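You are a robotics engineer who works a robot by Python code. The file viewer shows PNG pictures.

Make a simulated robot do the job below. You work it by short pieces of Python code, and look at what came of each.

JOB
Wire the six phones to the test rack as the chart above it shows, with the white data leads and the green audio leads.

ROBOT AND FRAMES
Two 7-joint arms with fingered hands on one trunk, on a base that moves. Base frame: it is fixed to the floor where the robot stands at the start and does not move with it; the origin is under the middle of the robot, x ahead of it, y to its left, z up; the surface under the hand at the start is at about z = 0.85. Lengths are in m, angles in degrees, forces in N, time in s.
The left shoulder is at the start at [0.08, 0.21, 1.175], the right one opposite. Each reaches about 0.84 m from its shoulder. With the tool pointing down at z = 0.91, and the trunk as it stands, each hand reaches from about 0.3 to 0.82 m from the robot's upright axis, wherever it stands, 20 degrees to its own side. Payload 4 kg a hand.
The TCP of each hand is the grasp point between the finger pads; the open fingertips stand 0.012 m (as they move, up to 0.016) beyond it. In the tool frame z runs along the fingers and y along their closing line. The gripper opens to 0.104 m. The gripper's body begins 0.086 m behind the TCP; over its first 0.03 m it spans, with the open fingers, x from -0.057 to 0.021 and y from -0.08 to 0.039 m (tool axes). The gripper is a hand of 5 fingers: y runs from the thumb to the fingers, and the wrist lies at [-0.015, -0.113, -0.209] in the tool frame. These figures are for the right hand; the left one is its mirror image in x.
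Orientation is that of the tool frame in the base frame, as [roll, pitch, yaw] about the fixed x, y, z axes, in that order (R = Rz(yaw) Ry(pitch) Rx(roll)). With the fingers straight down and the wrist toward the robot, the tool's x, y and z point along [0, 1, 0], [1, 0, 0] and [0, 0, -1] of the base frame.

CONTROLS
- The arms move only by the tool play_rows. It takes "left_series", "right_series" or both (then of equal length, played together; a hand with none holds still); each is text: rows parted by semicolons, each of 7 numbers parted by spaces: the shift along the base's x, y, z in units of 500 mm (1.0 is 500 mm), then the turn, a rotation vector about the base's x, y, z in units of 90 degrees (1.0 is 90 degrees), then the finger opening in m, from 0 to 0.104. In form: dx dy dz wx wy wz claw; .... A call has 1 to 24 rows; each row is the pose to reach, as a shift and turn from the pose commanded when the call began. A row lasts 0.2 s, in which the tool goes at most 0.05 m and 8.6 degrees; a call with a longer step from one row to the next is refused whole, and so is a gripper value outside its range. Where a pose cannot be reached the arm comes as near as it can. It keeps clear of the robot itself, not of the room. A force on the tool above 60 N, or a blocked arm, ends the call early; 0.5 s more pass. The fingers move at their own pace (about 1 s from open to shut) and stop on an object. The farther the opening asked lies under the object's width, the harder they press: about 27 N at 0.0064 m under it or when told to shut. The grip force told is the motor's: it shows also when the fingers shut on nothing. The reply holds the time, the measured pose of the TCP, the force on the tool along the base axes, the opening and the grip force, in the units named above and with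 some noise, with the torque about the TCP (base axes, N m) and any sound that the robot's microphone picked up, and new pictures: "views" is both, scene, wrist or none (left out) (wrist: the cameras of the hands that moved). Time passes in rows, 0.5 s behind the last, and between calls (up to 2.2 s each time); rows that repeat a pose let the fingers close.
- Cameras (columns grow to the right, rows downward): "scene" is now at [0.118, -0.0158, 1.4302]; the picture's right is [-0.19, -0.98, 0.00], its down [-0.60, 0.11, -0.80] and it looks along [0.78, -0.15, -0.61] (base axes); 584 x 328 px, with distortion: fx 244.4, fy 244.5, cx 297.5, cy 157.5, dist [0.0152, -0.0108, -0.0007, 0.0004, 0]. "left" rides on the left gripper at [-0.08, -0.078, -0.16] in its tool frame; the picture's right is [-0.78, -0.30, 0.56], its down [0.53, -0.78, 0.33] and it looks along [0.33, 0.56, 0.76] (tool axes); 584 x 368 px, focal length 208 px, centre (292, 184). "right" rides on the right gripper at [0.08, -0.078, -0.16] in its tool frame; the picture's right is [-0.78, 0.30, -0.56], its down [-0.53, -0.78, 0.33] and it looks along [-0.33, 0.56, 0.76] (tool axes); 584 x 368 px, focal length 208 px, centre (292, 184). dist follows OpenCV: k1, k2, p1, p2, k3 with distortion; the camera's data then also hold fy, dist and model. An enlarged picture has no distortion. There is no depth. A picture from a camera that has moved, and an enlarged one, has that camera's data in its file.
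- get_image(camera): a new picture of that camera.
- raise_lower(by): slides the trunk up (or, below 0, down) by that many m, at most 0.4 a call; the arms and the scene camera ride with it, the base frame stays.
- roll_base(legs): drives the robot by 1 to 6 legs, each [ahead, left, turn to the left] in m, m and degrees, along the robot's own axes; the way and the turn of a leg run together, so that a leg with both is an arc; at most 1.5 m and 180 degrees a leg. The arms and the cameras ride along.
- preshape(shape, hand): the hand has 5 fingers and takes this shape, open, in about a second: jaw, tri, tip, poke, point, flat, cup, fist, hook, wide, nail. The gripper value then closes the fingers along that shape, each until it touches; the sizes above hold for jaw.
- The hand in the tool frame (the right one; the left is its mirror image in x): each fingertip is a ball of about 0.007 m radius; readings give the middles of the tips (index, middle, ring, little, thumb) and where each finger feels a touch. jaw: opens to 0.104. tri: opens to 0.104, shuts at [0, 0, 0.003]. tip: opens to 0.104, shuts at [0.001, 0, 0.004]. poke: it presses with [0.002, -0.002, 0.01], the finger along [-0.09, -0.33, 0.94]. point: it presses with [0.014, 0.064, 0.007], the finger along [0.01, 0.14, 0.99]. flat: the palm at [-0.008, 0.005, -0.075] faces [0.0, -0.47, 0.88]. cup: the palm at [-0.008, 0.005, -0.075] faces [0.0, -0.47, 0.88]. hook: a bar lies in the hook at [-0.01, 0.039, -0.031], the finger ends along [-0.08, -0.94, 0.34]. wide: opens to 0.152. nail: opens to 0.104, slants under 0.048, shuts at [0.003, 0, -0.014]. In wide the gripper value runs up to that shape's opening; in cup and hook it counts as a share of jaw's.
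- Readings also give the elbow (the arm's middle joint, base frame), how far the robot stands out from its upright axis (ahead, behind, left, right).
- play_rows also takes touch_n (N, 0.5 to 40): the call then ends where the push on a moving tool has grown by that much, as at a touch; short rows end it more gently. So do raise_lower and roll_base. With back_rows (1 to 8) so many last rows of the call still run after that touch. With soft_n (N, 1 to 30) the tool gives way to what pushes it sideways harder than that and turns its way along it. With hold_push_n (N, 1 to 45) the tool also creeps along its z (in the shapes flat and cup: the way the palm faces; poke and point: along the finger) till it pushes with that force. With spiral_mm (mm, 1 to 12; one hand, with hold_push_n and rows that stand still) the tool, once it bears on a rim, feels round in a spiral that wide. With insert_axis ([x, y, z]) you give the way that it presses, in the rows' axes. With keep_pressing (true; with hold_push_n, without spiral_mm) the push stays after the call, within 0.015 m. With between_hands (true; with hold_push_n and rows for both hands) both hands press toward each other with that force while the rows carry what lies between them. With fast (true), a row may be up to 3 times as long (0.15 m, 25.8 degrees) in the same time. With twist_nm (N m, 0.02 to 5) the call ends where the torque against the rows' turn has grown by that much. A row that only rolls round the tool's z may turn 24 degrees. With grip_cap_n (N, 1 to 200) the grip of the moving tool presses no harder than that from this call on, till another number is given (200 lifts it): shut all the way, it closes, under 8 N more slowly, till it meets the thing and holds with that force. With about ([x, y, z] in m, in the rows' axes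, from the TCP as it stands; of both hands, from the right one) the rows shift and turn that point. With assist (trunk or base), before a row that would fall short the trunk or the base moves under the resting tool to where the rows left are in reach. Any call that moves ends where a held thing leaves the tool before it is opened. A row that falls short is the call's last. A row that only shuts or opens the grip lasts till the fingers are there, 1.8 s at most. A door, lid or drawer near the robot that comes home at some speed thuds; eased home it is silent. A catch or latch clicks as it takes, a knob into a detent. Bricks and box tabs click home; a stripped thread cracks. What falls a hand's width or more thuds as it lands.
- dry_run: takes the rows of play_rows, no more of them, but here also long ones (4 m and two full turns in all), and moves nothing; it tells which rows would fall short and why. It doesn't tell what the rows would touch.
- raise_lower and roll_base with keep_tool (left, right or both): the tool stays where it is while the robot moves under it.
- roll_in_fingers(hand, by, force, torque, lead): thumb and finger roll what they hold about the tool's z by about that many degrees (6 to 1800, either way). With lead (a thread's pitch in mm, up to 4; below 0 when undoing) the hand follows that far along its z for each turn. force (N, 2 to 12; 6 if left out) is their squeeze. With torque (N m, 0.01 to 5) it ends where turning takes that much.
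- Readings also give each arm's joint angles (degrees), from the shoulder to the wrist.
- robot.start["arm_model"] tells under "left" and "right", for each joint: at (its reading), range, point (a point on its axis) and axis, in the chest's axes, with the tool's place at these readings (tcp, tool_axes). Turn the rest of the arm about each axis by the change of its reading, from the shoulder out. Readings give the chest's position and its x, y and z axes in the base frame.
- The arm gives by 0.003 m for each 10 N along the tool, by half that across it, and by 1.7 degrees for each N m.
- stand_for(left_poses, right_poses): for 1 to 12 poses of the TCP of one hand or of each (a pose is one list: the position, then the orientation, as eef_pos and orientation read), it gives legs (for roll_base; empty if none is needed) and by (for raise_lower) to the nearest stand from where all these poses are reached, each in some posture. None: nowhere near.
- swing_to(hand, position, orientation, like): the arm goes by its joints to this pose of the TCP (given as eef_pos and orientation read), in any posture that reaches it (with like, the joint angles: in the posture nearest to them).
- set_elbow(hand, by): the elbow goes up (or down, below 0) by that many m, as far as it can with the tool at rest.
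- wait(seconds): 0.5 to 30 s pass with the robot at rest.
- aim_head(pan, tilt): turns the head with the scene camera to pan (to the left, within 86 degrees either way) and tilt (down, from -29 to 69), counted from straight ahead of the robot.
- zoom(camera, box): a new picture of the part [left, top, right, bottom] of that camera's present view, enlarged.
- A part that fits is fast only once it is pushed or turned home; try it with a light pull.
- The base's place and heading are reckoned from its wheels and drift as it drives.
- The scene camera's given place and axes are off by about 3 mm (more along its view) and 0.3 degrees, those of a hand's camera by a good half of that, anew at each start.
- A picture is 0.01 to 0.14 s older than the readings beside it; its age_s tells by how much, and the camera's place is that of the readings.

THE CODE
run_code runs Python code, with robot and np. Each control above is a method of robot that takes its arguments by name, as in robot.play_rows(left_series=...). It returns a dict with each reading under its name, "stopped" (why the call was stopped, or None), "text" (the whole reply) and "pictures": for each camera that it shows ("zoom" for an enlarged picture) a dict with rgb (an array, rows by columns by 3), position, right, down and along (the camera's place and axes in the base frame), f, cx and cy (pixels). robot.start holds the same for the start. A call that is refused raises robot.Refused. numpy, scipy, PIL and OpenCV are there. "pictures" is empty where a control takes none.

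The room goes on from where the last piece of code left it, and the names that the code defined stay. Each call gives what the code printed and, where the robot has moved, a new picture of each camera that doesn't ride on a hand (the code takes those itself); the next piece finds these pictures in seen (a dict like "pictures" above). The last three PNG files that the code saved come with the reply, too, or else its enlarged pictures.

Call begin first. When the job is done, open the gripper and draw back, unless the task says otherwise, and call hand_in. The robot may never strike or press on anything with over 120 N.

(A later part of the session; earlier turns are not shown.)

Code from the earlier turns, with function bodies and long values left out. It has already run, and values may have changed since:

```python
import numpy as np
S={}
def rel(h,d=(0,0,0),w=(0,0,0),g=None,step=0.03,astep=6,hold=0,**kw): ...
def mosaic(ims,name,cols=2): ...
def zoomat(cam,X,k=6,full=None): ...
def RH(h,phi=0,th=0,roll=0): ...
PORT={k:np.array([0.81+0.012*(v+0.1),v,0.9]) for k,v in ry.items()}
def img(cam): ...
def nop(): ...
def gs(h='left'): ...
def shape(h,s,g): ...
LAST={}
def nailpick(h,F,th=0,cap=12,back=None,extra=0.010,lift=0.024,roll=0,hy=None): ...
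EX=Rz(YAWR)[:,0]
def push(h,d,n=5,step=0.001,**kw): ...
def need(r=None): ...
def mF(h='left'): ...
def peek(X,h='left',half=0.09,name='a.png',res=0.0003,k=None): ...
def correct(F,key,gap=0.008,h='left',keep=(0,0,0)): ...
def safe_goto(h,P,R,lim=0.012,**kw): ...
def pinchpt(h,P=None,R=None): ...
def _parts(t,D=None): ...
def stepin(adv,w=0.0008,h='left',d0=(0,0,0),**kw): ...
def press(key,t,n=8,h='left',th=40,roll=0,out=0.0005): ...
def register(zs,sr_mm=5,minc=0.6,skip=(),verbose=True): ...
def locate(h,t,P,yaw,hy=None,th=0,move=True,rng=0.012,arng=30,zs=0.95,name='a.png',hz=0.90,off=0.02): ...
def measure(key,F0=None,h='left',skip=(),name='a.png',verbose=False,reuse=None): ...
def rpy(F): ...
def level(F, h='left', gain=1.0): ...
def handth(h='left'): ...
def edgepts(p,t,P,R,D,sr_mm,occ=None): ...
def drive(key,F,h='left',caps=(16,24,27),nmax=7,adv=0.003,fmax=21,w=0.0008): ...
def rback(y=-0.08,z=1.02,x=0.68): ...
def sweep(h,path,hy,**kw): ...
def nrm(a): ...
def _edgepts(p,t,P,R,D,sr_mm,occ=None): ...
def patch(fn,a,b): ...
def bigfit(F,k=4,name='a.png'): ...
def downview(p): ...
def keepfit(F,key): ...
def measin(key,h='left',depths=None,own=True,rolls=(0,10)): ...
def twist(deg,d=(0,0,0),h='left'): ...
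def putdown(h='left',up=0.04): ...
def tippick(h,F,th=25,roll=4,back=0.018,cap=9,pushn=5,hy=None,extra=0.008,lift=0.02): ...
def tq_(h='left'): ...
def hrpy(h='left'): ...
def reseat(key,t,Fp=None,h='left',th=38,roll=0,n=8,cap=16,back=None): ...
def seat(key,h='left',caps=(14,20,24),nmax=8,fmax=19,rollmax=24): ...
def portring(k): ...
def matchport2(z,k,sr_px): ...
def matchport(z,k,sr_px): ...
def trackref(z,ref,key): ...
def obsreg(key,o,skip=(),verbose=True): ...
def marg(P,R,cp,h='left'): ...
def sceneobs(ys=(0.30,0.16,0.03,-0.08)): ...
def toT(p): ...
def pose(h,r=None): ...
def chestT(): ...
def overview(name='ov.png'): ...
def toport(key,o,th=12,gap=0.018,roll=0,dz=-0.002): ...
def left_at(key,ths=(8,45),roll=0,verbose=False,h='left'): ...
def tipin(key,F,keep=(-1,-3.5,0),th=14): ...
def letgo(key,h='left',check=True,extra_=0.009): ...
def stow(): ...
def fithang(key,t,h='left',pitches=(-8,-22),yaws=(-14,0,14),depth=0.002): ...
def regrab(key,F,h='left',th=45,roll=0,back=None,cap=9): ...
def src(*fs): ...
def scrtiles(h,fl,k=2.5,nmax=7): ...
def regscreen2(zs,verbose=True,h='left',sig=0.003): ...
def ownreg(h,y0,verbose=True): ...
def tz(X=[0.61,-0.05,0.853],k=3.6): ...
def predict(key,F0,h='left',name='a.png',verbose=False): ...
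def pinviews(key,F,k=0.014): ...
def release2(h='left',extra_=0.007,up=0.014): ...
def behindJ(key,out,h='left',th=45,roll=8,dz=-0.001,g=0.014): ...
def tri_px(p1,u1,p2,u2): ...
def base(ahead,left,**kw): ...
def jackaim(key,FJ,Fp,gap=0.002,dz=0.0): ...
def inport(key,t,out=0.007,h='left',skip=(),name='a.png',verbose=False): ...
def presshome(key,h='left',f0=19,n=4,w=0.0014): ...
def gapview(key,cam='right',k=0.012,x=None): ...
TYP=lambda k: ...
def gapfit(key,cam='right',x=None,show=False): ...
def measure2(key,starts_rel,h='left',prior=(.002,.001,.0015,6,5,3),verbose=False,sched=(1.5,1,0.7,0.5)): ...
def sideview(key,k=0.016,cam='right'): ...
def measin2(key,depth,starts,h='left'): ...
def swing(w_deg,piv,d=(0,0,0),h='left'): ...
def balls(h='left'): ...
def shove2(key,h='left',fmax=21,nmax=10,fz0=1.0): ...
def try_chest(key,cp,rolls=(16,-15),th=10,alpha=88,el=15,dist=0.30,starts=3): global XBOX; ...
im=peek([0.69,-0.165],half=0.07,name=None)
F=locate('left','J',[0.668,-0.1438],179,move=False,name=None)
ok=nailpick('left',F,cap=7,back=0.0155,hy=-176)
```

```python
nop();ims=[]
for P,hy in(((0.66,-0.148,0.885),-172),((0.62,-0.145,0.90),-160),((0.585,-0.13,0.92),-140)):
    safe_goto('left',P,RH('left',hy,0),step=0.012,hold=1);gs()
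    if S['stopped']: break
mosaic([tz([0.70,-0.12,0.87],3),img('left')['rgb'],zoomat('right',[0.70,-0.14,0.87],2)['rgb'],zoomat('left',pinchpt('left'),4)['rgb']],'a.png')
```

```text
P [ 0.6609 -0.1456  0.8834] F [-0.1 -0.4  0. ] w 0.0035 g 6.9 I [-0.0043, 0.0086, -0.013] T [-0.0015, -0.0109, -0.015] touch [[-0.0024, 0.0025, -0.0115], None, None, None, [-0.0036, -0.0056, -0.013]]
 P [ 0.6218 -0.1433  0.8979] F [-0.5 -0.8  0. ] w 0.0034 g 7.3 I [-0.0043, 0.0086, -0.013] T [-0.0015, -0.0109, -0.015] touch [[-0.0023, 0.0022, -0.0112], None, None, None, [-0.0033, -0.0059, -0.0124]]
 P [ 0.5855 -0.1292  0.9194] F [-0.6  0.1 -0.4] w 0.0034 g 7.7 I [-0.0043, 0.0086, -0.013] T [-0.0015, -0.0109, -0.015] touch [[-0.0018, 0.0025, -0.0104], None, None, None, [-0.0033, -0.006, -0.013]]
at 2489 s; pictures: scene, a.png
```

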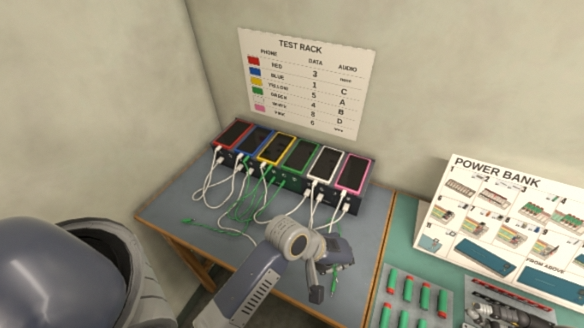

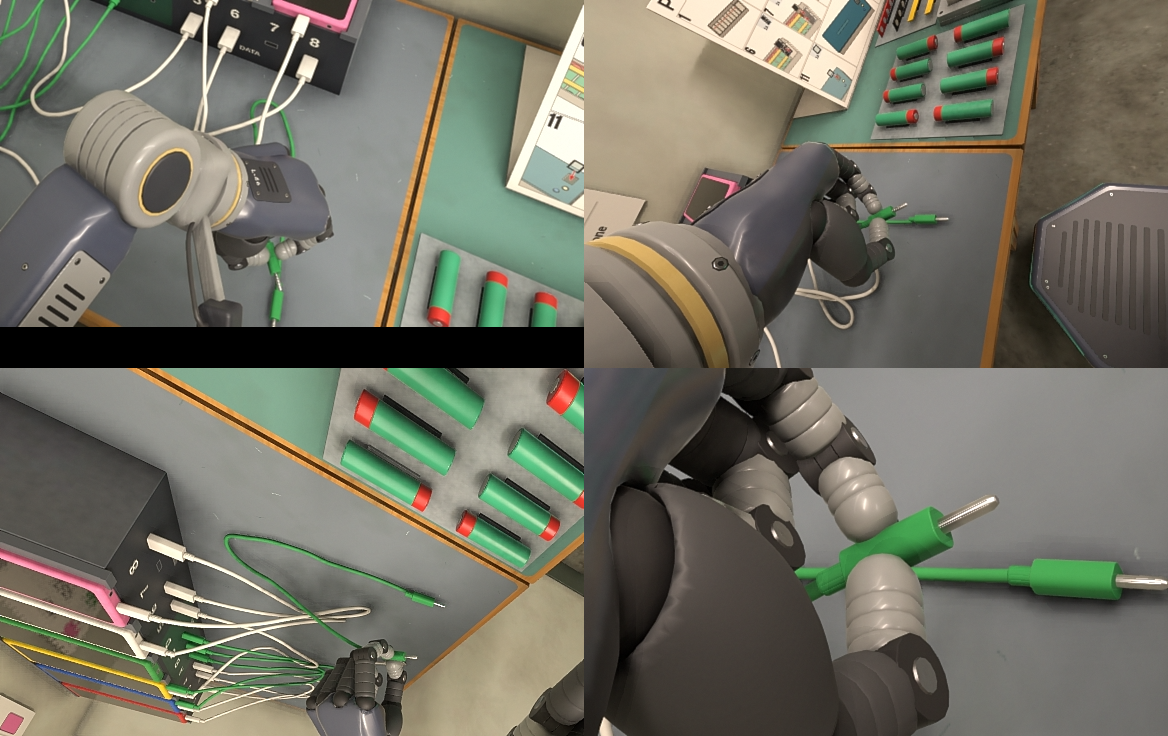

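```python
nop();ims=[]
for P,hy in(((0.585,-0.145,0.915),-165),((0.585,-0.16,0.925),-180),((0.59,-0.165,0.95),-180)):
    safe_goto('left',P,RH('left',hy,0),step=0.012,hold=1);gs()
    if S['stopped']: break
mosaic([tz([0.70,-0.12,0.87],3),img('left')['rgb'],zoomat('right',[0.68,-0.14,0.87],2)['rgb'],zoomat('left',pinchpt('left'),4)['rgb']],'a.png')
```

```text
P [ 0.5859 -0.1428  0.9137] F [ 0.   0.3 -0.9] w 0.0034 g 7.2 I [-0.0043, 0.0086, -0.013] T [-0.0033, -0.0113, -0.0153] touch [[-0.0021, 0.0025, -0.0109], None, None, None, [-0.0032, -0.0053, -0.0134]]
 P [ 0.5854 -0.1585  0.923 ] F [0.5 0.3 0.1] w 0.0034 g 7.3 I [-0.0043, 0.0086, -0.013] T [-0.0033, -0.0113, -0.0153] touch [[-0.002, 0.0019, -0.0104], None, None, None, [-0.0025, -0.0056, -0.0129]]
 P [ 0.5895 -0.1621  0.9477] F [0.1 0.6 0.2] w 0.0034 g 7.3 I [-0.0043, 0.0086, -0.013] T [-0.0033, -0.0113, -0.0153] touch [[-0.0018, 0.0024, -0.0101], None, None, None, [-0.0028, -0.006, -0.0128]]
at 2494 s; pictures: scene, a.png
```

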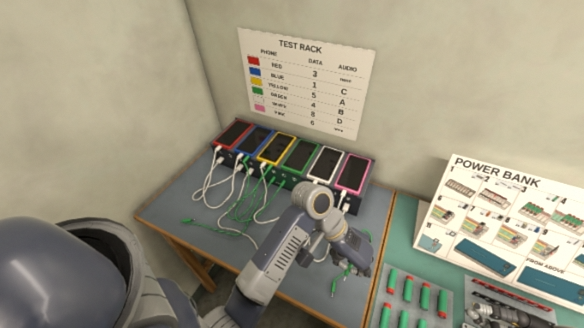

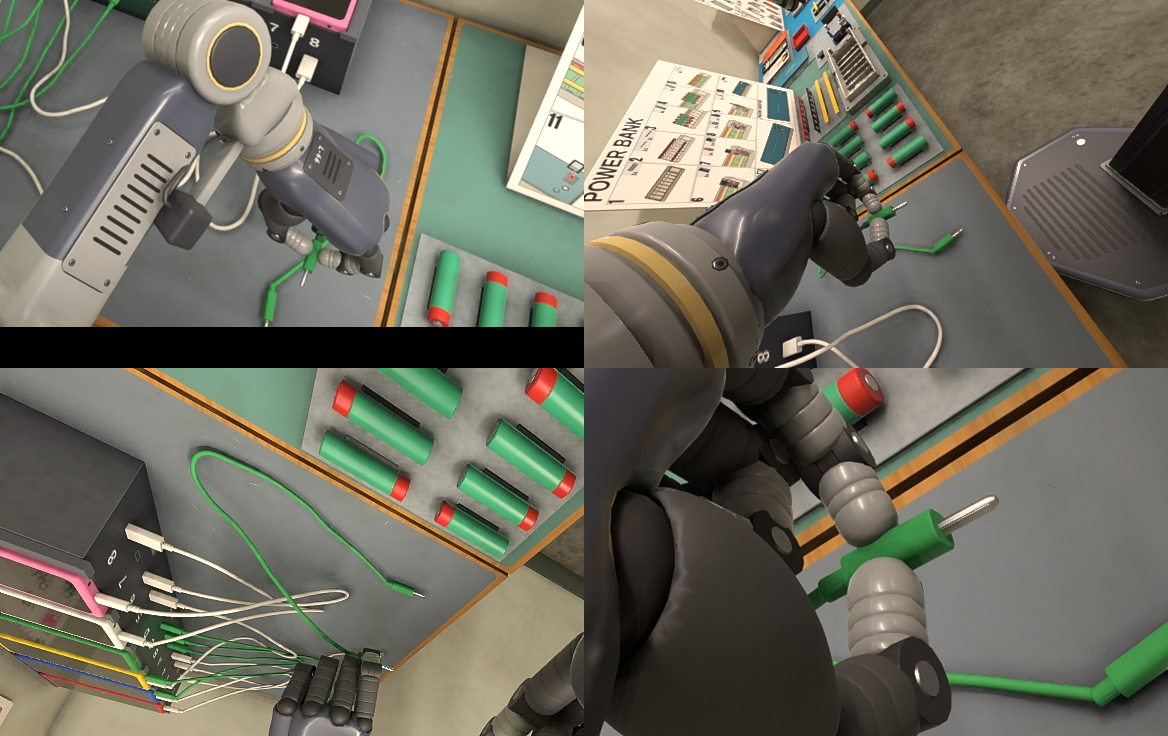

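```python
nop();ims=[]
for P,hy in(((0.61,-0.165,0.99),-165),((0.635,-0.165,1.03),-140),((0.655,-0.165,1.06),-110)):
    safe_goto('left',P,RH('left',hy,0),step=0.012,hold=1);gs();ims.append(zoomat('right',[0.66,-0.14,0.91],1.7)['rgb'])
    if S['stopped']: break
mosaic(ims+[tz([0.66,-0.12,0.9],2.5)],'a.png')
```

```text
P [ 0.6098 -0.163   0.9886] F [0.6 0.2 0.8] w 0.0033 g 7.1 I [-0.0043, 0.0086, -0.013] T [-0.0033, -0.0113, -0.0153] touch [[-0.0017, 0.0019, -0.0098], None, None, None, [-0.0029, -0.0064, -0.0124]]
 P [ 0.636  -0.1618  1.0278] F [ 0.3 -0.5  0. ] w 0.0033 g 7.1 I [-0.0043, 0.0086, -0.013] T [-0.0033, -0.0113, -0.0153] touch [[-0.0021, 0.0018, -0.0088], None, None, None, [-0.0025, -0.006, -0.0124]]
 P [ 0.6566 -0.1627  1.0576] F [-0.5  0.3 -0.7] w 0.0033 g 6.9 I [-0.0043, 0.0086, -0.013] T [-0.0033, -0.0113, -0.0153] touch [[-0.002, 0.0014, -0.0093], None, None, None, [-0.0028, -0.006, -0.0115]]
at 2498 s; pictures: scene, a.png
```

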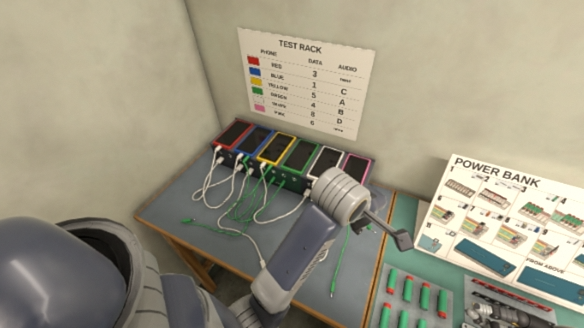

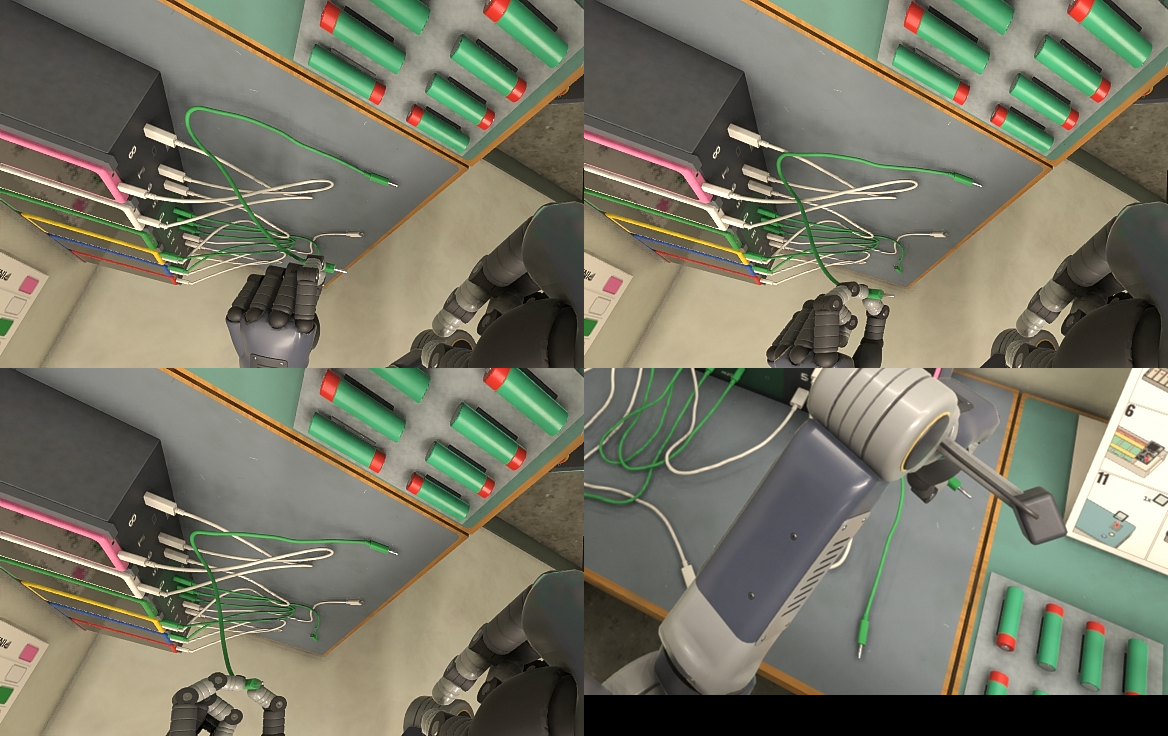

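```python
nop();ims=[]
for P,hy in(((0.675,-0.15,1.085),-80),((0.70,-0.125,1.09),-50),((0.72,-0.09,1.08),-25)):
    safe_goto('left',P,RH('left',hy,0),step=0.012,hold=1);gs();ims.append(zoomat('right',[0.66,-0.12,0.92],1.7)['rgb'])
    if S['stopped']: break
mosaic(ims+[img('left')['rgb']],'a.png');print(S['left_joint angles'])
```

```text
P [ 0.6759 -0.1478  1.0832] F [-0.  -0.9 -0.8] w 0.0033 g 6.9 I [-0.0043, 0.0086, -0.013] T [-0.0033, -0.0113, -0.0153] touch [[-0.0018, 0.0034, -0.0102], None, None, None, [-0.0037, -0.006, -0.0119]]
 P [ 0.701  -0.1235  1.0885] F [ 0.3  0.2 -0.9] w 0.0033 g 7.3 I [-0.0043, 0.0086, -0.013] T [-0.0033, -0.0113, -0.0153] touch [[-0.0028, 0.0026, -0.0099], None, None, None, [-0.0027, -0.0059, -0.0119]]
 P [ 0.7205 -0.0879  1.0779] F [ 0.3  0.4 -0.5] w 0.0032 g 7.1 I [-0.0041, 0.0073, -0.0129] T [-0.0033, -0.0113, -0.0153] touch [[-0.002, 0.0015, -0.0095], None, None, None, [-0.0026, -0.006, -0.0123]]
[-51.0, 46.8, 32.1, 83.9, -65.7, -108.9, 59.7]
at 2503 s; pictures: scene, a.png
```

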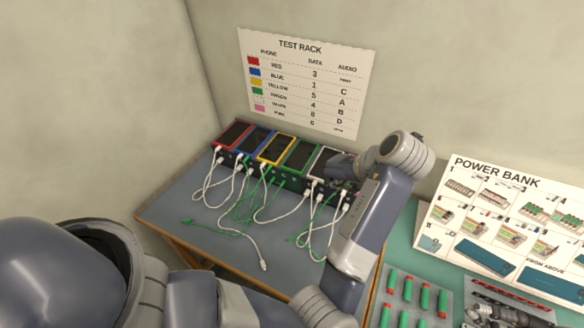

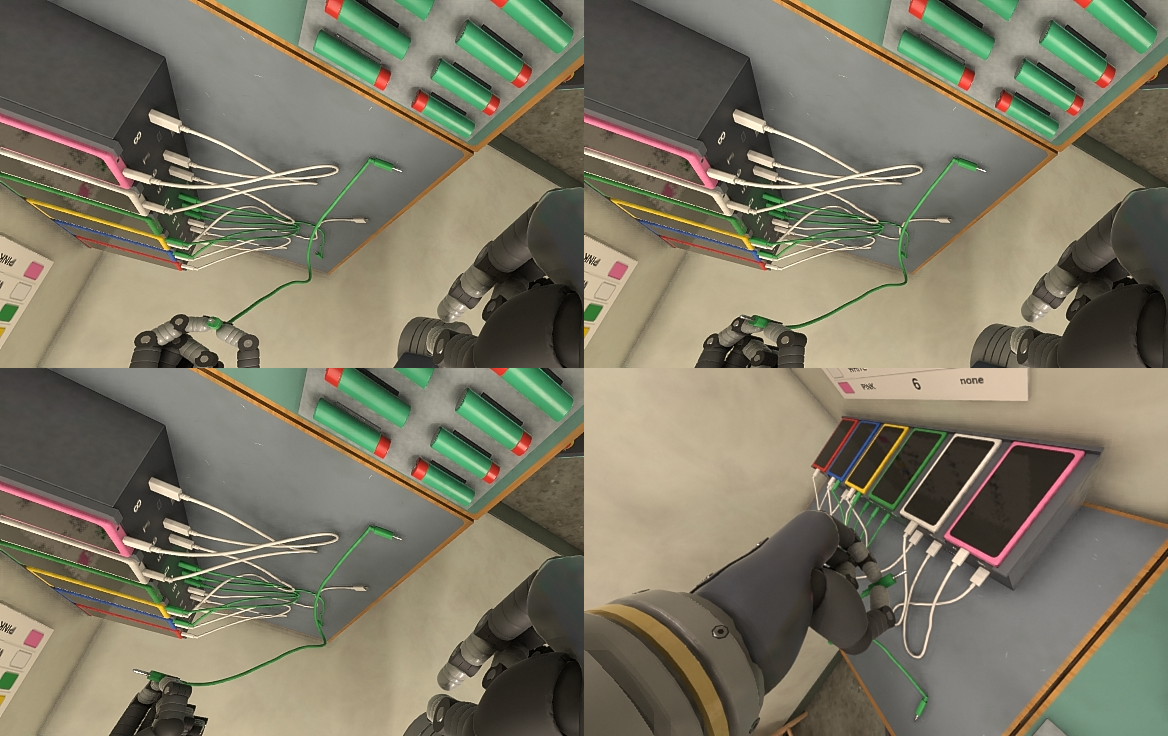

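```python
nop();ims=[]
for P,hy,th in(((0.735,-0.055,1.045),-10,4),((0.74,-0.025,1.005),0,8)):
    safe_goto('left',P,RH('left',hy,th),step=0.012,hold=1);gs();ims.append(zoomat('right',[0.66,-0.08,0.90],1.9)['rgb'])
    if S['stopped']: break
mosaic(ims+[img('left')['rgb'],zoomat('left',pinchpt('left'),5)['rgb']],'a.png');print(S['left_joint angles'],chestT()[0])
o=try_chest('whiteJ',chestT()[0],rolls=(19,0),starts=4,dist=0.28)
```

```text
P [ 0.7345 -0.0528  1.042 ] F [-0.1  0.5 -0.4] w 0.0032 g 7.1 I [-0.0041, 0.0073, -0.0129] T [-0.0033, -0.0113, -0.0153] touch [[-0.0021, 0.0018, -0.0094], None, None, None, [-0.0029, -0.005, -0.0119]]
 P [ 0.7401 -0.0237  1.0032] F [-0.5  0.3 -0.4] w 0.0032 g 7.4 I [-0.0041, 0.0073, -0.0129] T [-0.0033, -0.0113, -0.0153] touch [[-0.0025, 0.0021, -0.0104], None, None, None, [-0.0032, -0.0057, -0.012]]
[-47.8, 42.6, 42.5, 76.5, -67.1, -100.7, 86.9] [ 0.2197 -0.1851  1.3285]
[ 0.2197 -0.1851  1.3285] [(np.float64(0.0), 22), (np.float64(0.0), 26)] cost 5.2 a 83 e 21 D 0.39 uv [128. 257.] cl 0.035 sl 0.040 m 40 cam [ 0.753 -0.374  1.103] P [ 0.665 -0.233  1.001] q [ 49.  55. -88.  88. -91.  75. -43.]
at 2507 s; pictures: scene, a.png
```

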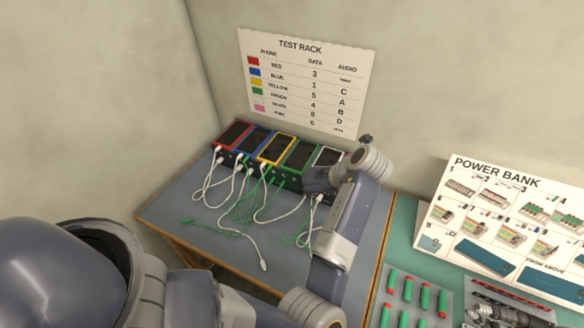

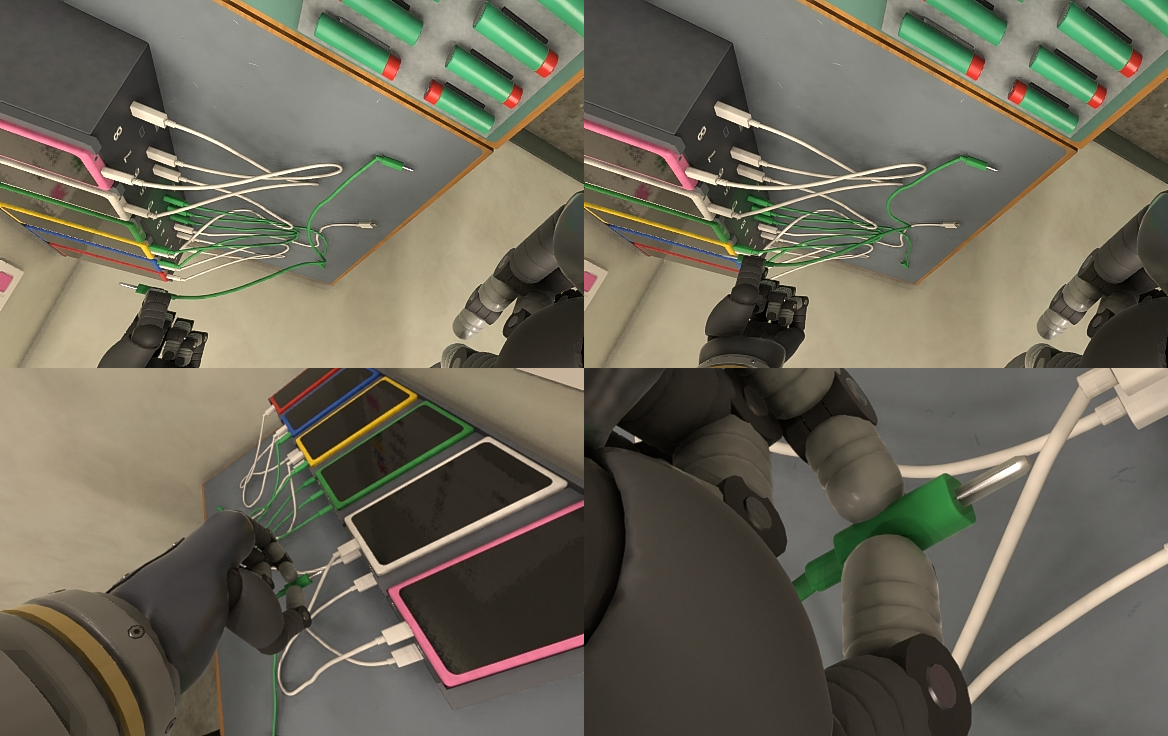

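```python
nop();key='whiteJ'
F=toport(key,o,th=10,gap=0.022,roll=19)
print(rpy(F),hrpy());mosaic(list(LAST['fit'])+[sideview(key,k=0.04),zoomat('left',PORT[key]-EX*0.03,3)['rgb']],'a.png')
```

```text
P [ 0.758  -0.0092  0.9486] F [ 0.4  0.3 -0.4] w 0.0037 g 7.1 I [-0.0041, 0.0073, -0.0129] T [-0.0033, -0.0113, -0.0153] touch [[-0.0018, 0.0016, -0.0105], None, None, None, [-0.0022, -0.0066, -0.0117]]
reg [-0.2 -2.1 -0.3  3.1  1.8 -0.5] D:0.15 greenC:0.13 whiteJ:0.16 D:0.17 pinkJ:0.07
regscreen [-1.1 -2.9  0.2 -2.1 -0.3 -1.7] [130, 13] [128, 126, 125] 0.12
  fit re 0 n [47, 53] [76, 73, 72] in 0.93 sl 0.5 pinch [-17.2   0.7  -1.4]  tip-port mm [-21.05  -1.9   -0.17] rpy [-5.5 -5.3 -1.5]
  fit re 0 n [43, 48] [71, 71, 70] in 0.96 sl 0.4 pinch [-17.2   0.7  -1.4]  tip-port mm [-21.01  -1.93  -0.17] rpy [-5.3 -5.2 -1.5]
[-5.3318 -5.2397 -1.5472] [19.3 -9.5 -3.9]
at 2512 s; pictures: scene, a.png
```

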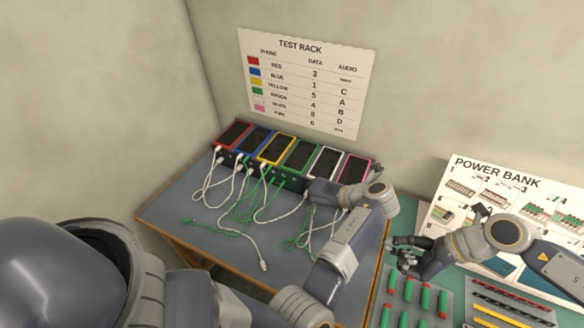

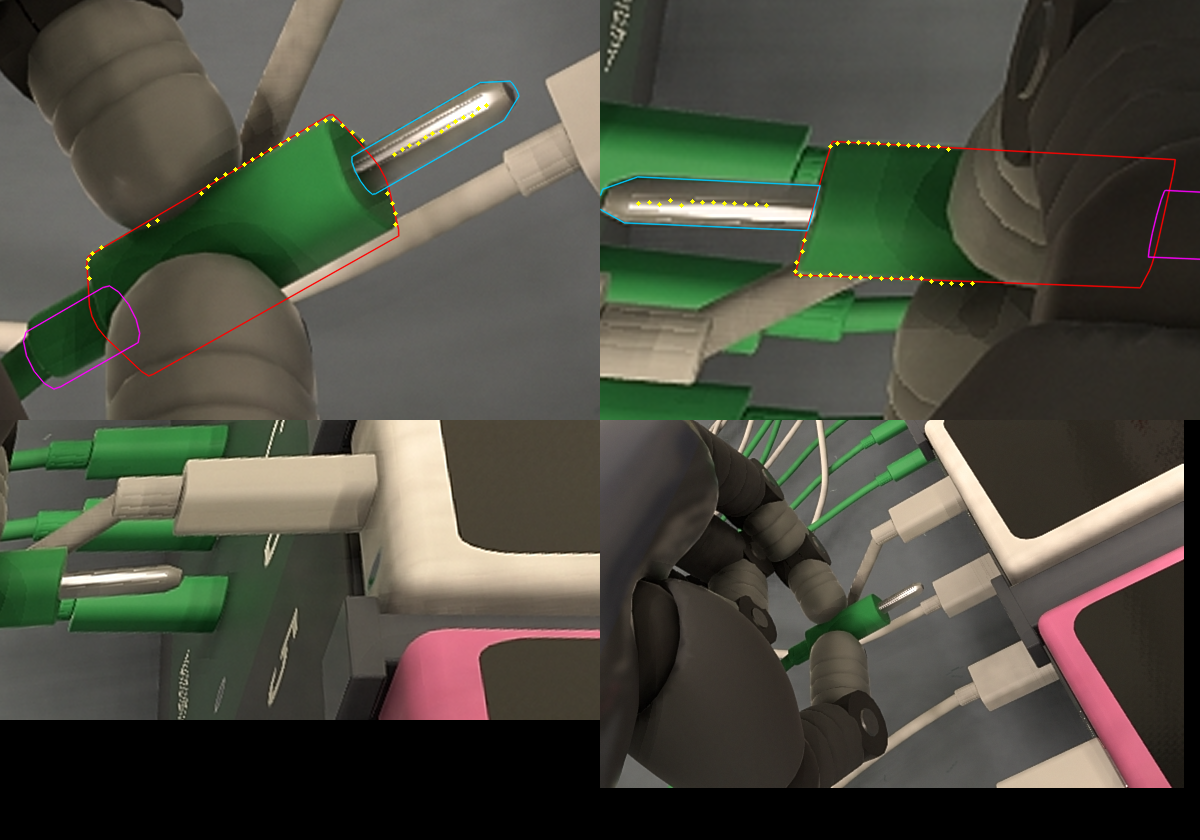

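```python
nop();key='whiteJ'
FJ=F;correct(F,key,0.012,keep=(0,-0.5,0));need();Fp=predict(key,FJ,name=None);Fp=jackaim(key,FJ,Fp,gap=0.0028);gs();print(hrpy())
mosaic(pinviews(key,Fp)+[sideview(key)],'a.png')
```

```text
tip-port mm [-11.17   0.57  -1.28] rpy [-5.2 -0.5 -0.1]
  tip-port mm [-2.8   0.66  0.13] rpy [-5.2 -0.7 -0.2]
  tip-port mm [-3.04  0.24  0.46] rpy [-5.2 -0.6 -0.1]
 P [ 0.7743 -0.0106  0.9526] F [ 0.7 -0.1 -0.4] w 0.0037 g 7.1 I [-0.0041, 0.0073, -0.0129] T [-0.0033, -0.0113, -0.0153] touch [[-0.002, 0.0024, -0.0099], None, None, None, [-0.0023, -0.0061, -0.0114]]
[19.  -4.7 -2.3]
at 2514 s; pictures: scene, a.png
```

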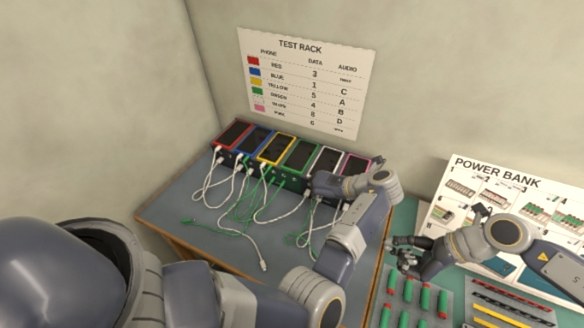

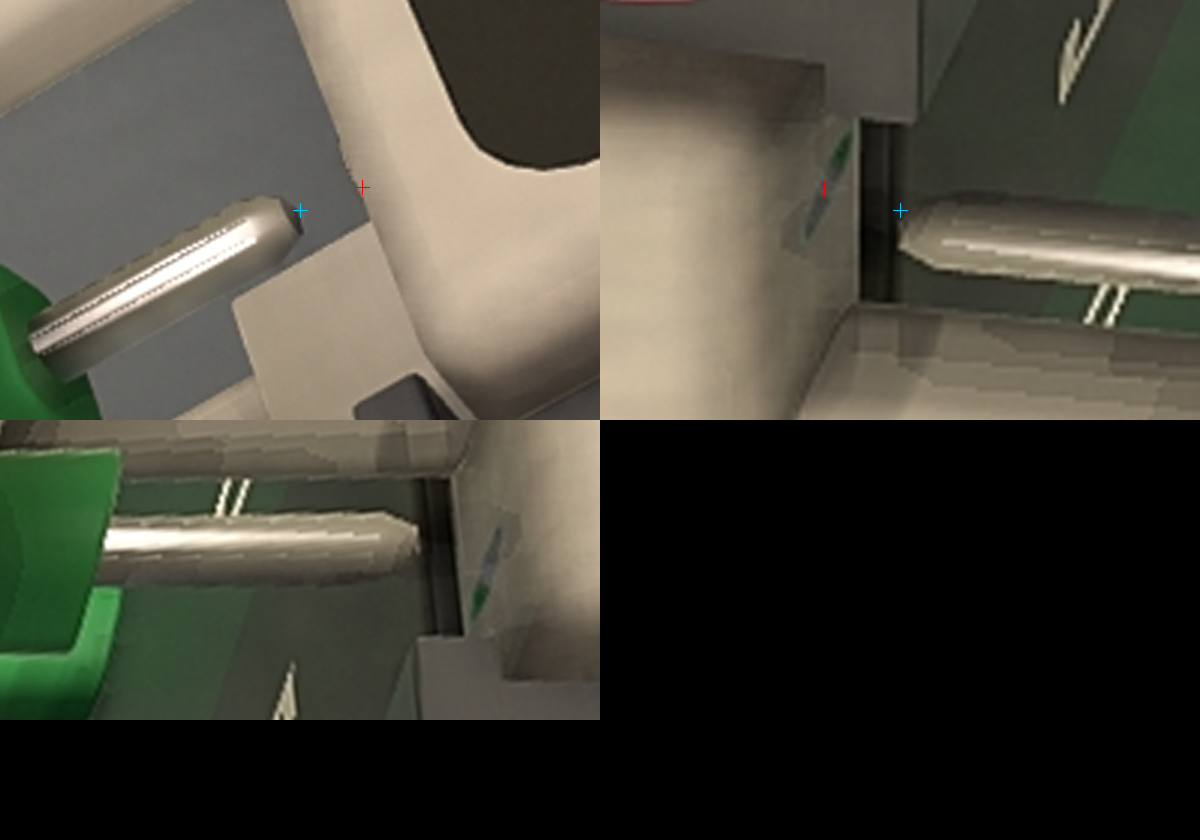

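```python
key='whiteJ'
F2=measure(key,Fp,name=None);ims=list(LAST['fit'])
for v in F2['views']:
    d=PORT[key]-v['position'];print(v['position'],d/np.linalg.norm(d))
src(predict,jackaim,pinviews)
mosaic(ims+pinviews(key,F2),'a.png')
```

```text
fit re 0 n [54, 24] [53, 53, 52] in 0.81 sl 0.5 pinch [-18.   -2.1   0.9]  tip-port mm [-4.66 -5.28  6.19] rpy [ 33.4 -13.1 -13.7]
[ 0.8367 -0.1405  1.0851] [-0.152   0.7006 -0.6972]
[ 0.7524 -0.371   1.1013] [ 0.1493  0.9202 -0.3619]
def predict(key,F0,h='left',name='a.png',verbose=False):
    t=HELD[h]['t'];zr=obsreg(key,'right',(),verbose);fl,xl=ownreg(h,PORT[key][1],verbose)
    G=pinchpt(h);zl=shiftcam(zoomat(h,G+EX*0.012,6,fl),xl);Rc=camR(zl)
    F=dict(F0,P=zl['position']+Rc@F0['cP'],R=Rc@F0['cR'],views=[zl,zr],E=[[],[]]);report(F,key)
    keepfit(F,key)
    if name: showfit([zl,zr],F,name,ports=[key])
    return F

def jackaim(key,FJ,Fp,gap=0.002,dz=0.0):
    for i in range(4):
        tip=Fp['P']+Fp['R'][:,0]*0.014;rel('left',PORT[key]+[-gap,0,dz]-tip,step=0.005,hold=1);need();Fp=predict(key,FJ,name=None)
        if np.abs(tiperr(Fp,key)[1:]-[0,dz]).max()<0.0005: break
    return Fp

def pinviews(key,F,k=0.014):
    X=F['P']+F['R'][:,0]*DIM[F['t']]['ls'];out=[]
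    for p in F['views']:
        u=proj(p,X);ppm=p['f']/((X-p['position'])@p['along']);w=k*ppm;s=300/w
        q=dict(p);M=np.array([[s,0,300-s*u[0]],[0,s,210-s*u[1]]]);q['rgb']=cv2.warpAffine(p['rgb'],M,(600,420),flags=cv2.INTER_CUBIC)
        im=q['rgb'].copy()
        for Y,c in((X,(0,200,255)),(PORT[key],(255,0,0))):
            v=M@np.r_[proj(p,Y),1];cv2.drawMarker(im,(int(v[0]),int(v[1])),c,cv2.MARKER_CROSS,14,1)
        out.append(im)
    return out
at 2514 s; pictures: a.png
```

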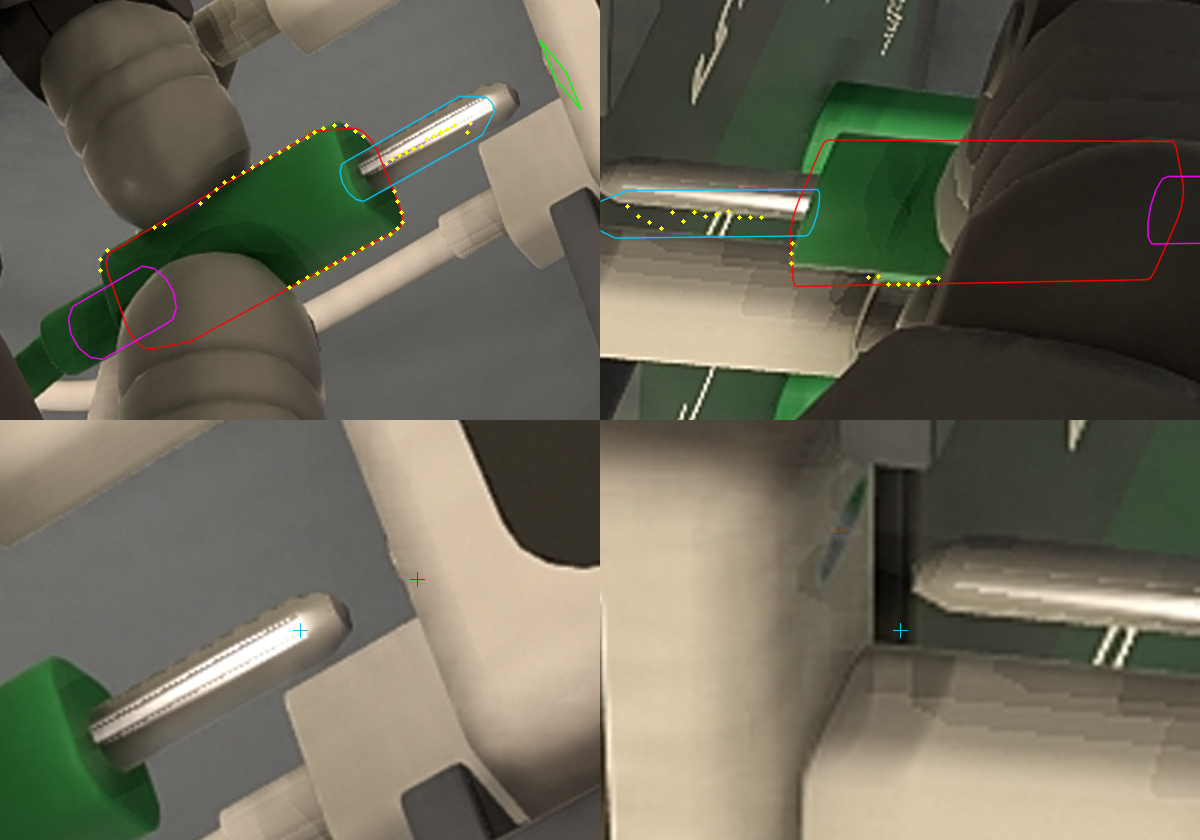

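```python
nop();key='whiteJ'
rel('left',(0.0005,0.0012,-0.0020),hold=2);Fp=predict(key,FJ,name=None)
mosaic(pinviews(key,Fp)+[sideview(key)],'a.png')
```

```text
tip-port mm [-2.47  1.17 -1.88] rpy [-5.1 -0.6 -0.2]
at 2515 s; pictures: scene, a.png
```

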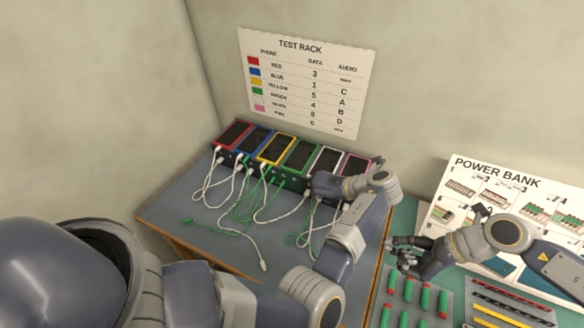

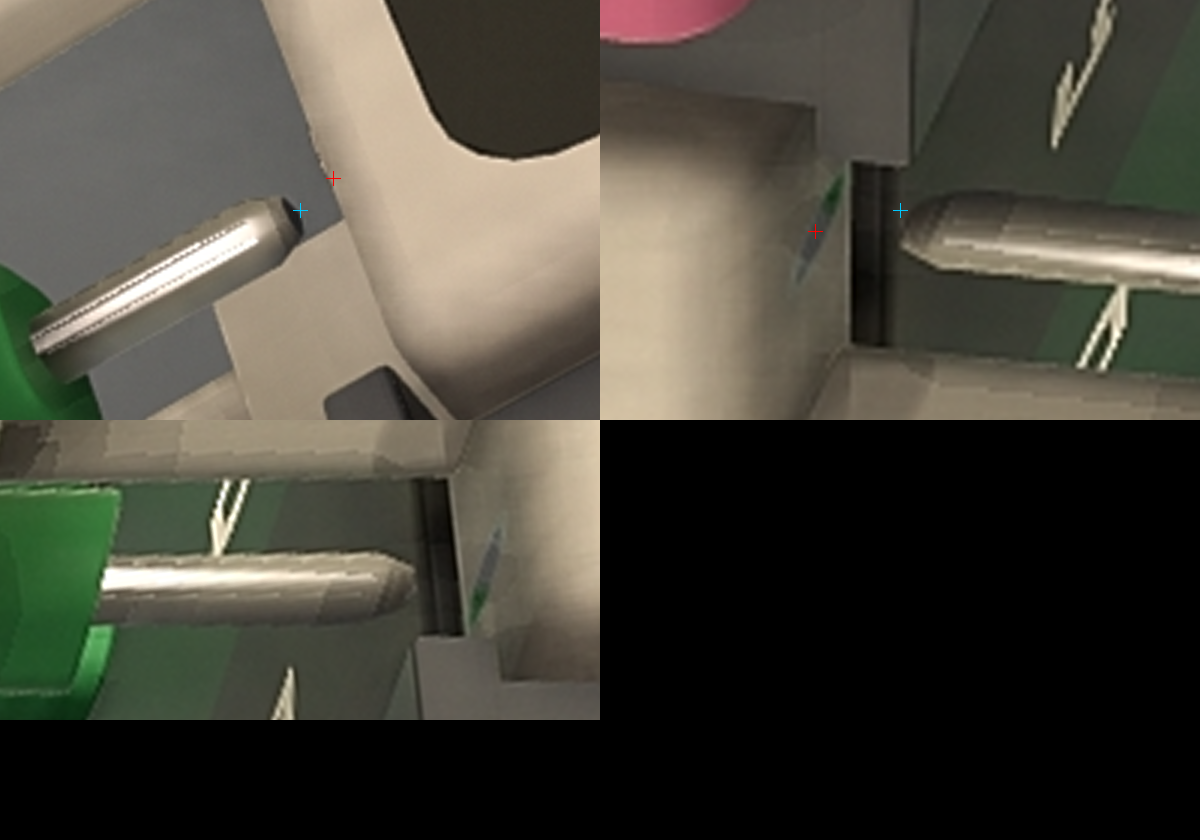

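```python
nop();key='whiteJ'
rel('left',(0.0012,-0.0001,0.0007),hold=2);Fp=predict(key,FJ,name=None);im0=sideview(key);pv=pinviews(key,Fp)
push('left',0.010,n=3);Fp=predict(key,FJ,name=None)
mosaic([pv[0],im0,pinviews(key,Fp)[0],sideview(key)],'a.png')
```

```text
tip-port mm [-1.48 -0.32 -0.32] rpy [-5.4 -0.6 -0.1]
push stopped in row 10 (left hand): the force on the tool changed [] P [ 0.7837 -0.0084  0.9515] F [-3.4 -0.4  0.6] w 0.0036 g 6.8 I [-0.0041, 0.0073, -0.0129] T [-0.0024, -0.0111, -0.0149] touch [[-0.0023, 0.0032, -0.01], None, None, None, [-0.0018, -0.0066, -0.0117]]
  tip-port mm [ 6.1  -0.53 -0.41] rpy [-5.4 -0.7 -0.2]
at 2518 s; pictures: scene, a.png
```

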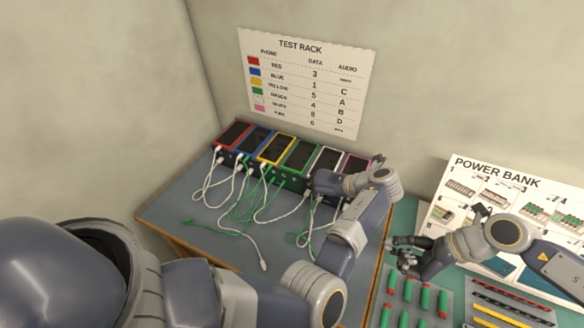

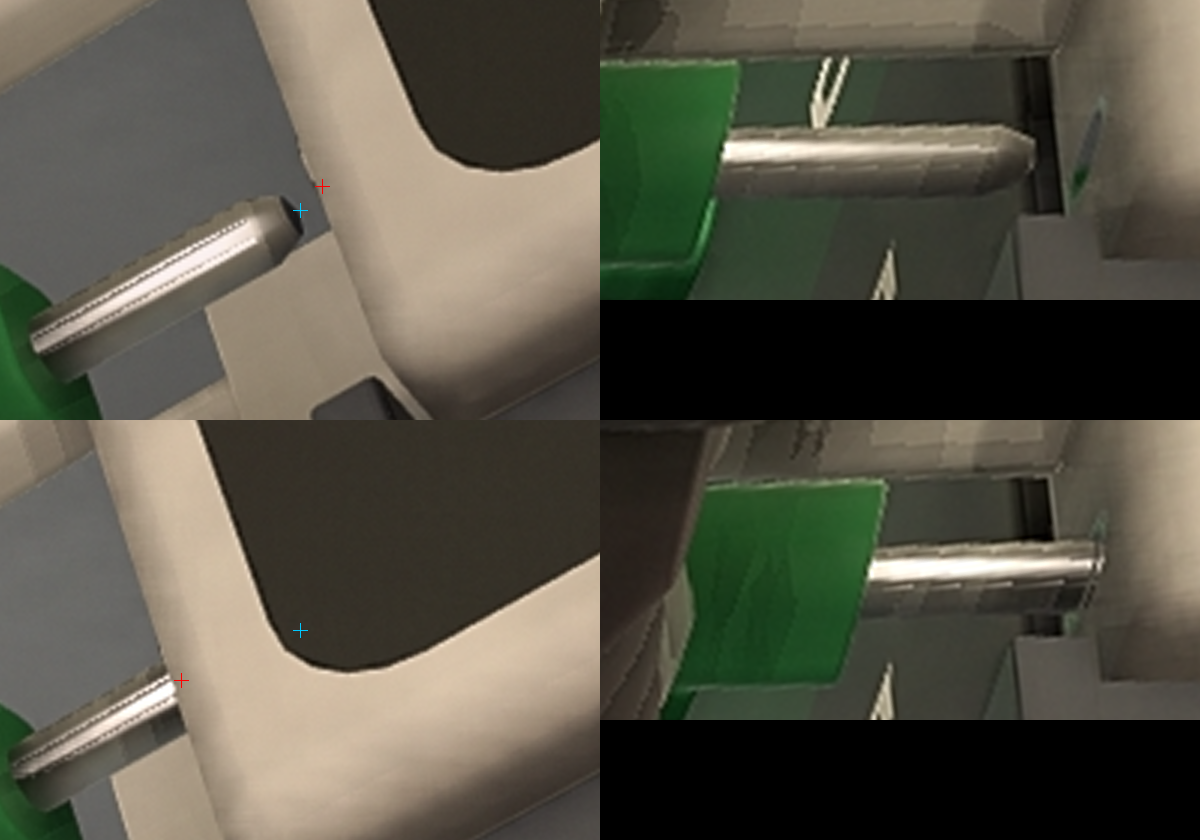

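```python
nop();key='whiteJ';ims=[]
for i in range(2):
    stepin(0.0008 if i==0 else 0.0012,w=0.0005);ims.append(sideview(key))
gs();Fp=predict(key,FJ,name=None)
mosaic(ims+[zoomat('left',PORT[key]-EX*0.02,5)['rgb']],'a.png')
```

```text
F [-2.3  0.2  0.3] g 6.8 T [-0.0024, -0.0111, -0.0149]  
  F [-3.5 -0.6  0.4] g 6.8 T [-0.0012, -0.0118, -0.0157]  
 P [ 0.7851 -0.01    0.9518] F [-3.5 -0.6  0.4] w 0.0032 g 6.8 I [-0.0041, 0.0073, -0.0129] T [-0.0012, -0.0118, -0.0157] touch [[-0.0004, 0.0015, -0.0102], None, None, None, [-0.0022, -0.0061, -0.0117]]
  tip-port mm [ 8.06 -0.81  0.75] rpy [-5.4 -0.6 -0.2]
at 2521 s; pictures: scene, a.png
```

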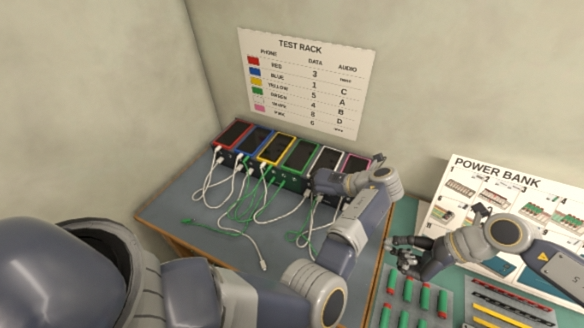

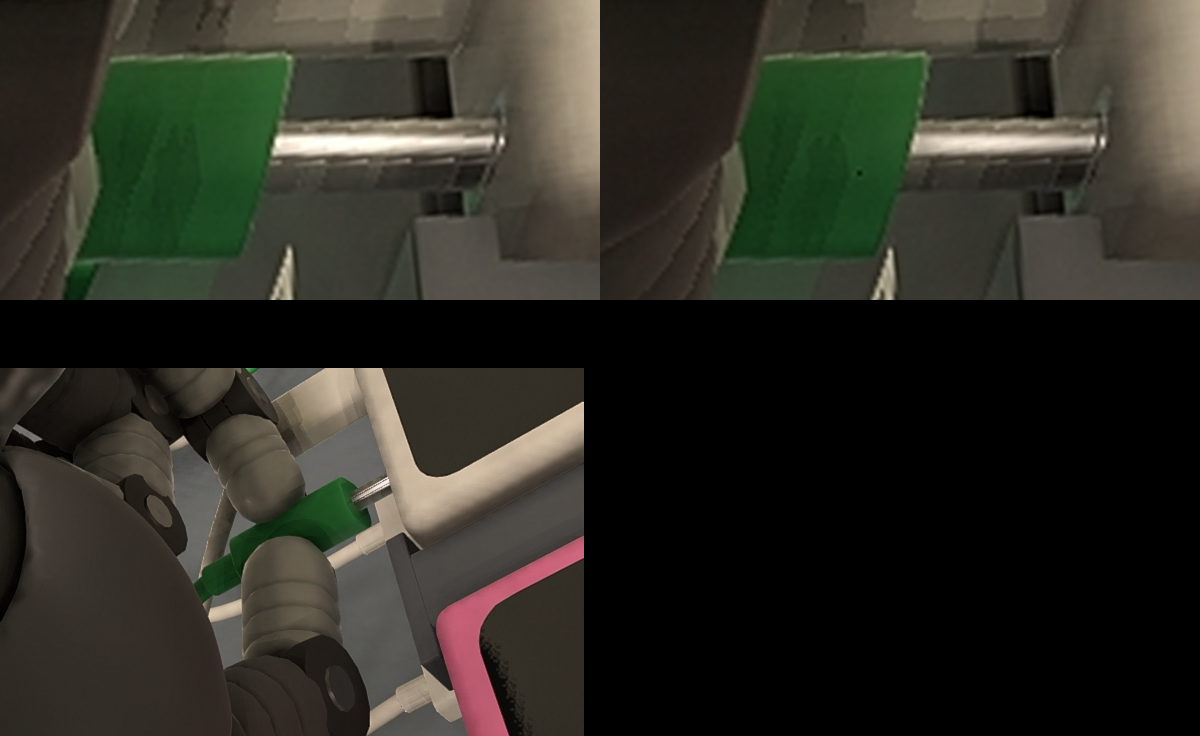

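```python
nop();key='whiteJ';ims=[]
for i in range(2):
    stepin(0.0012,w=0.0005,grip_cap_n=10);ims.append(sideview(key))
    if -mF('left')[0]>4.5: break
gs();mosaic(ims+[zoomat('left',PORT[key]-EX*0.02,5)['rgb']],'a.png')
```

```text
F [-2.6  0.2  1. ] g 10.1 T [-0.0035, -0.0108, -0.0156]  
  F [-5.5 -0.9  1.4] g 10.1 T [-0.0035, -0.0108, -0.0156]  
 P [ 0.7864 -0.009   0.9522] F [-5.5 -0.9  1.4] w 0.0027 g 10.1 I [-0.0057, 0.0073, -0.0139] T [-0.0035, -0.0108, -0.0156] touch [[-0.0033, 0.0022, -0.0105], None, None, None, [-0.0021, -0.0056, -0.0108]]
at 2524 s; pictures: scene, a.png
```

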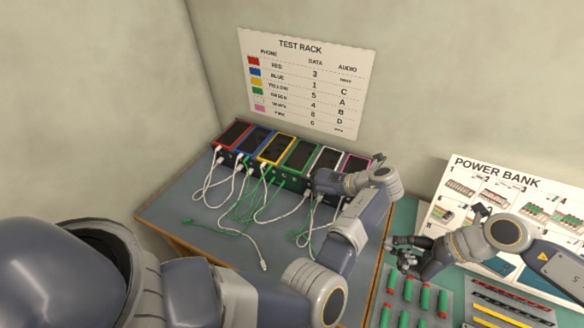

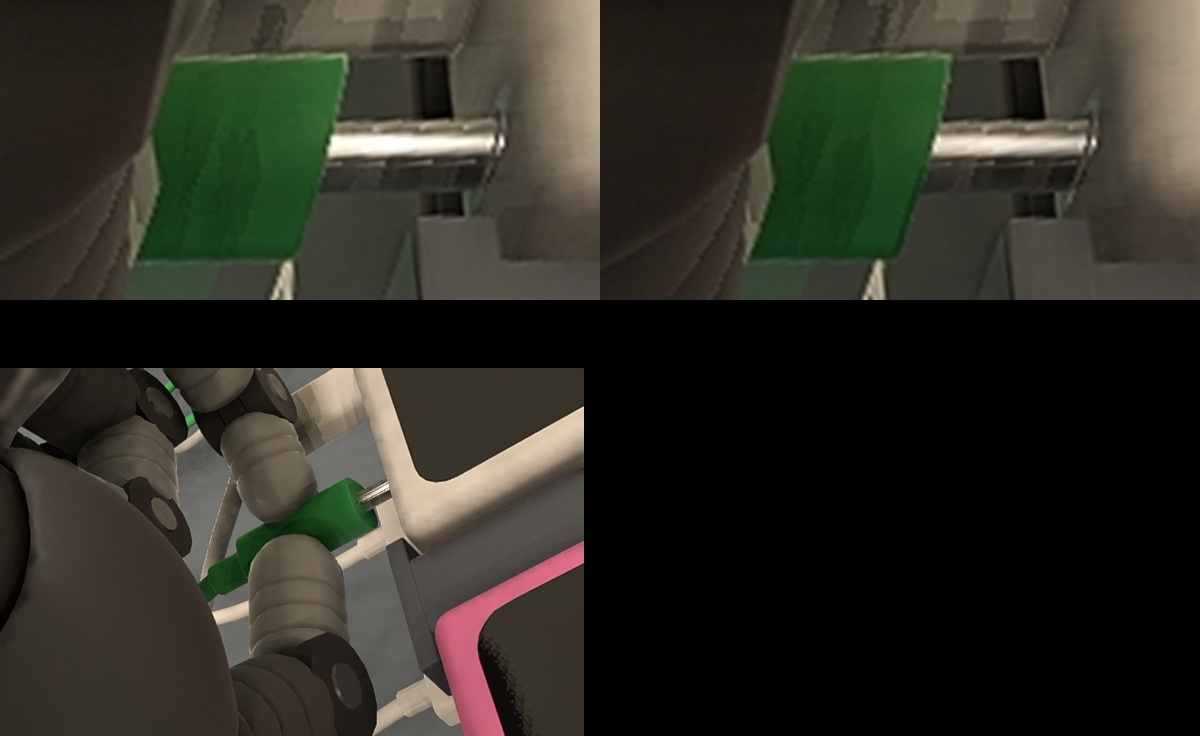

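```python
nop();key='whiteJ'
rel('left',(-0.0012,0,0.0003),step=0.003)
release2(extra_=0.006);im0=sideview(key,k=0.03)
Fp=behindJ(key,0.007,roll=8);print(Fp['d'],Fp['off'],Fp['score']);gs()
mosaic([im0,sideview(key,k=0.04),zoomat('left',PORT[key]-EX*0.028,5)['rgb']]+LAST['ip'][:1],'a.png')
```

```text
rel [-1.1 -0.2  0.5] [[-0.0057, 0.0189, -0.0065], None, None, None, None]
  inport whiteJ: face-port mm [-6.55  0.03 -0.51] rpy [-43.9  -1.   -0.1] n [66, 63] [108, 107, 87] off [-2.5 -4.2 -1. ]
 P [ 0.7698 -0.0134  0.9622] F [-1.1 -0.2  0.2] T [0.05 0.02 0.01] w 0.0001 g 8.1 tI [-0.006, 0.0021, 0.0067] tT [-0.0051, -0.0062, 0.0078] 
[-0.0065  0.     -0.0005] [-0.0025 -0.0042 -0.001 ] 108.63110819259359
 P [ 0.7698 -0.0134  0.9622] F [-1.1 -0.2  0.2] w 0.0001 g 8.1 I [-0.0024, 0.0035, 0.0046] T [-0.0013, -0.007, 0.004] touch [[-0.006, 0.0021, 0.0067], None, None, None, [-0.0051, -0.0062, 0.0078]]
at 2537 s; pictures: scene, a.png
```

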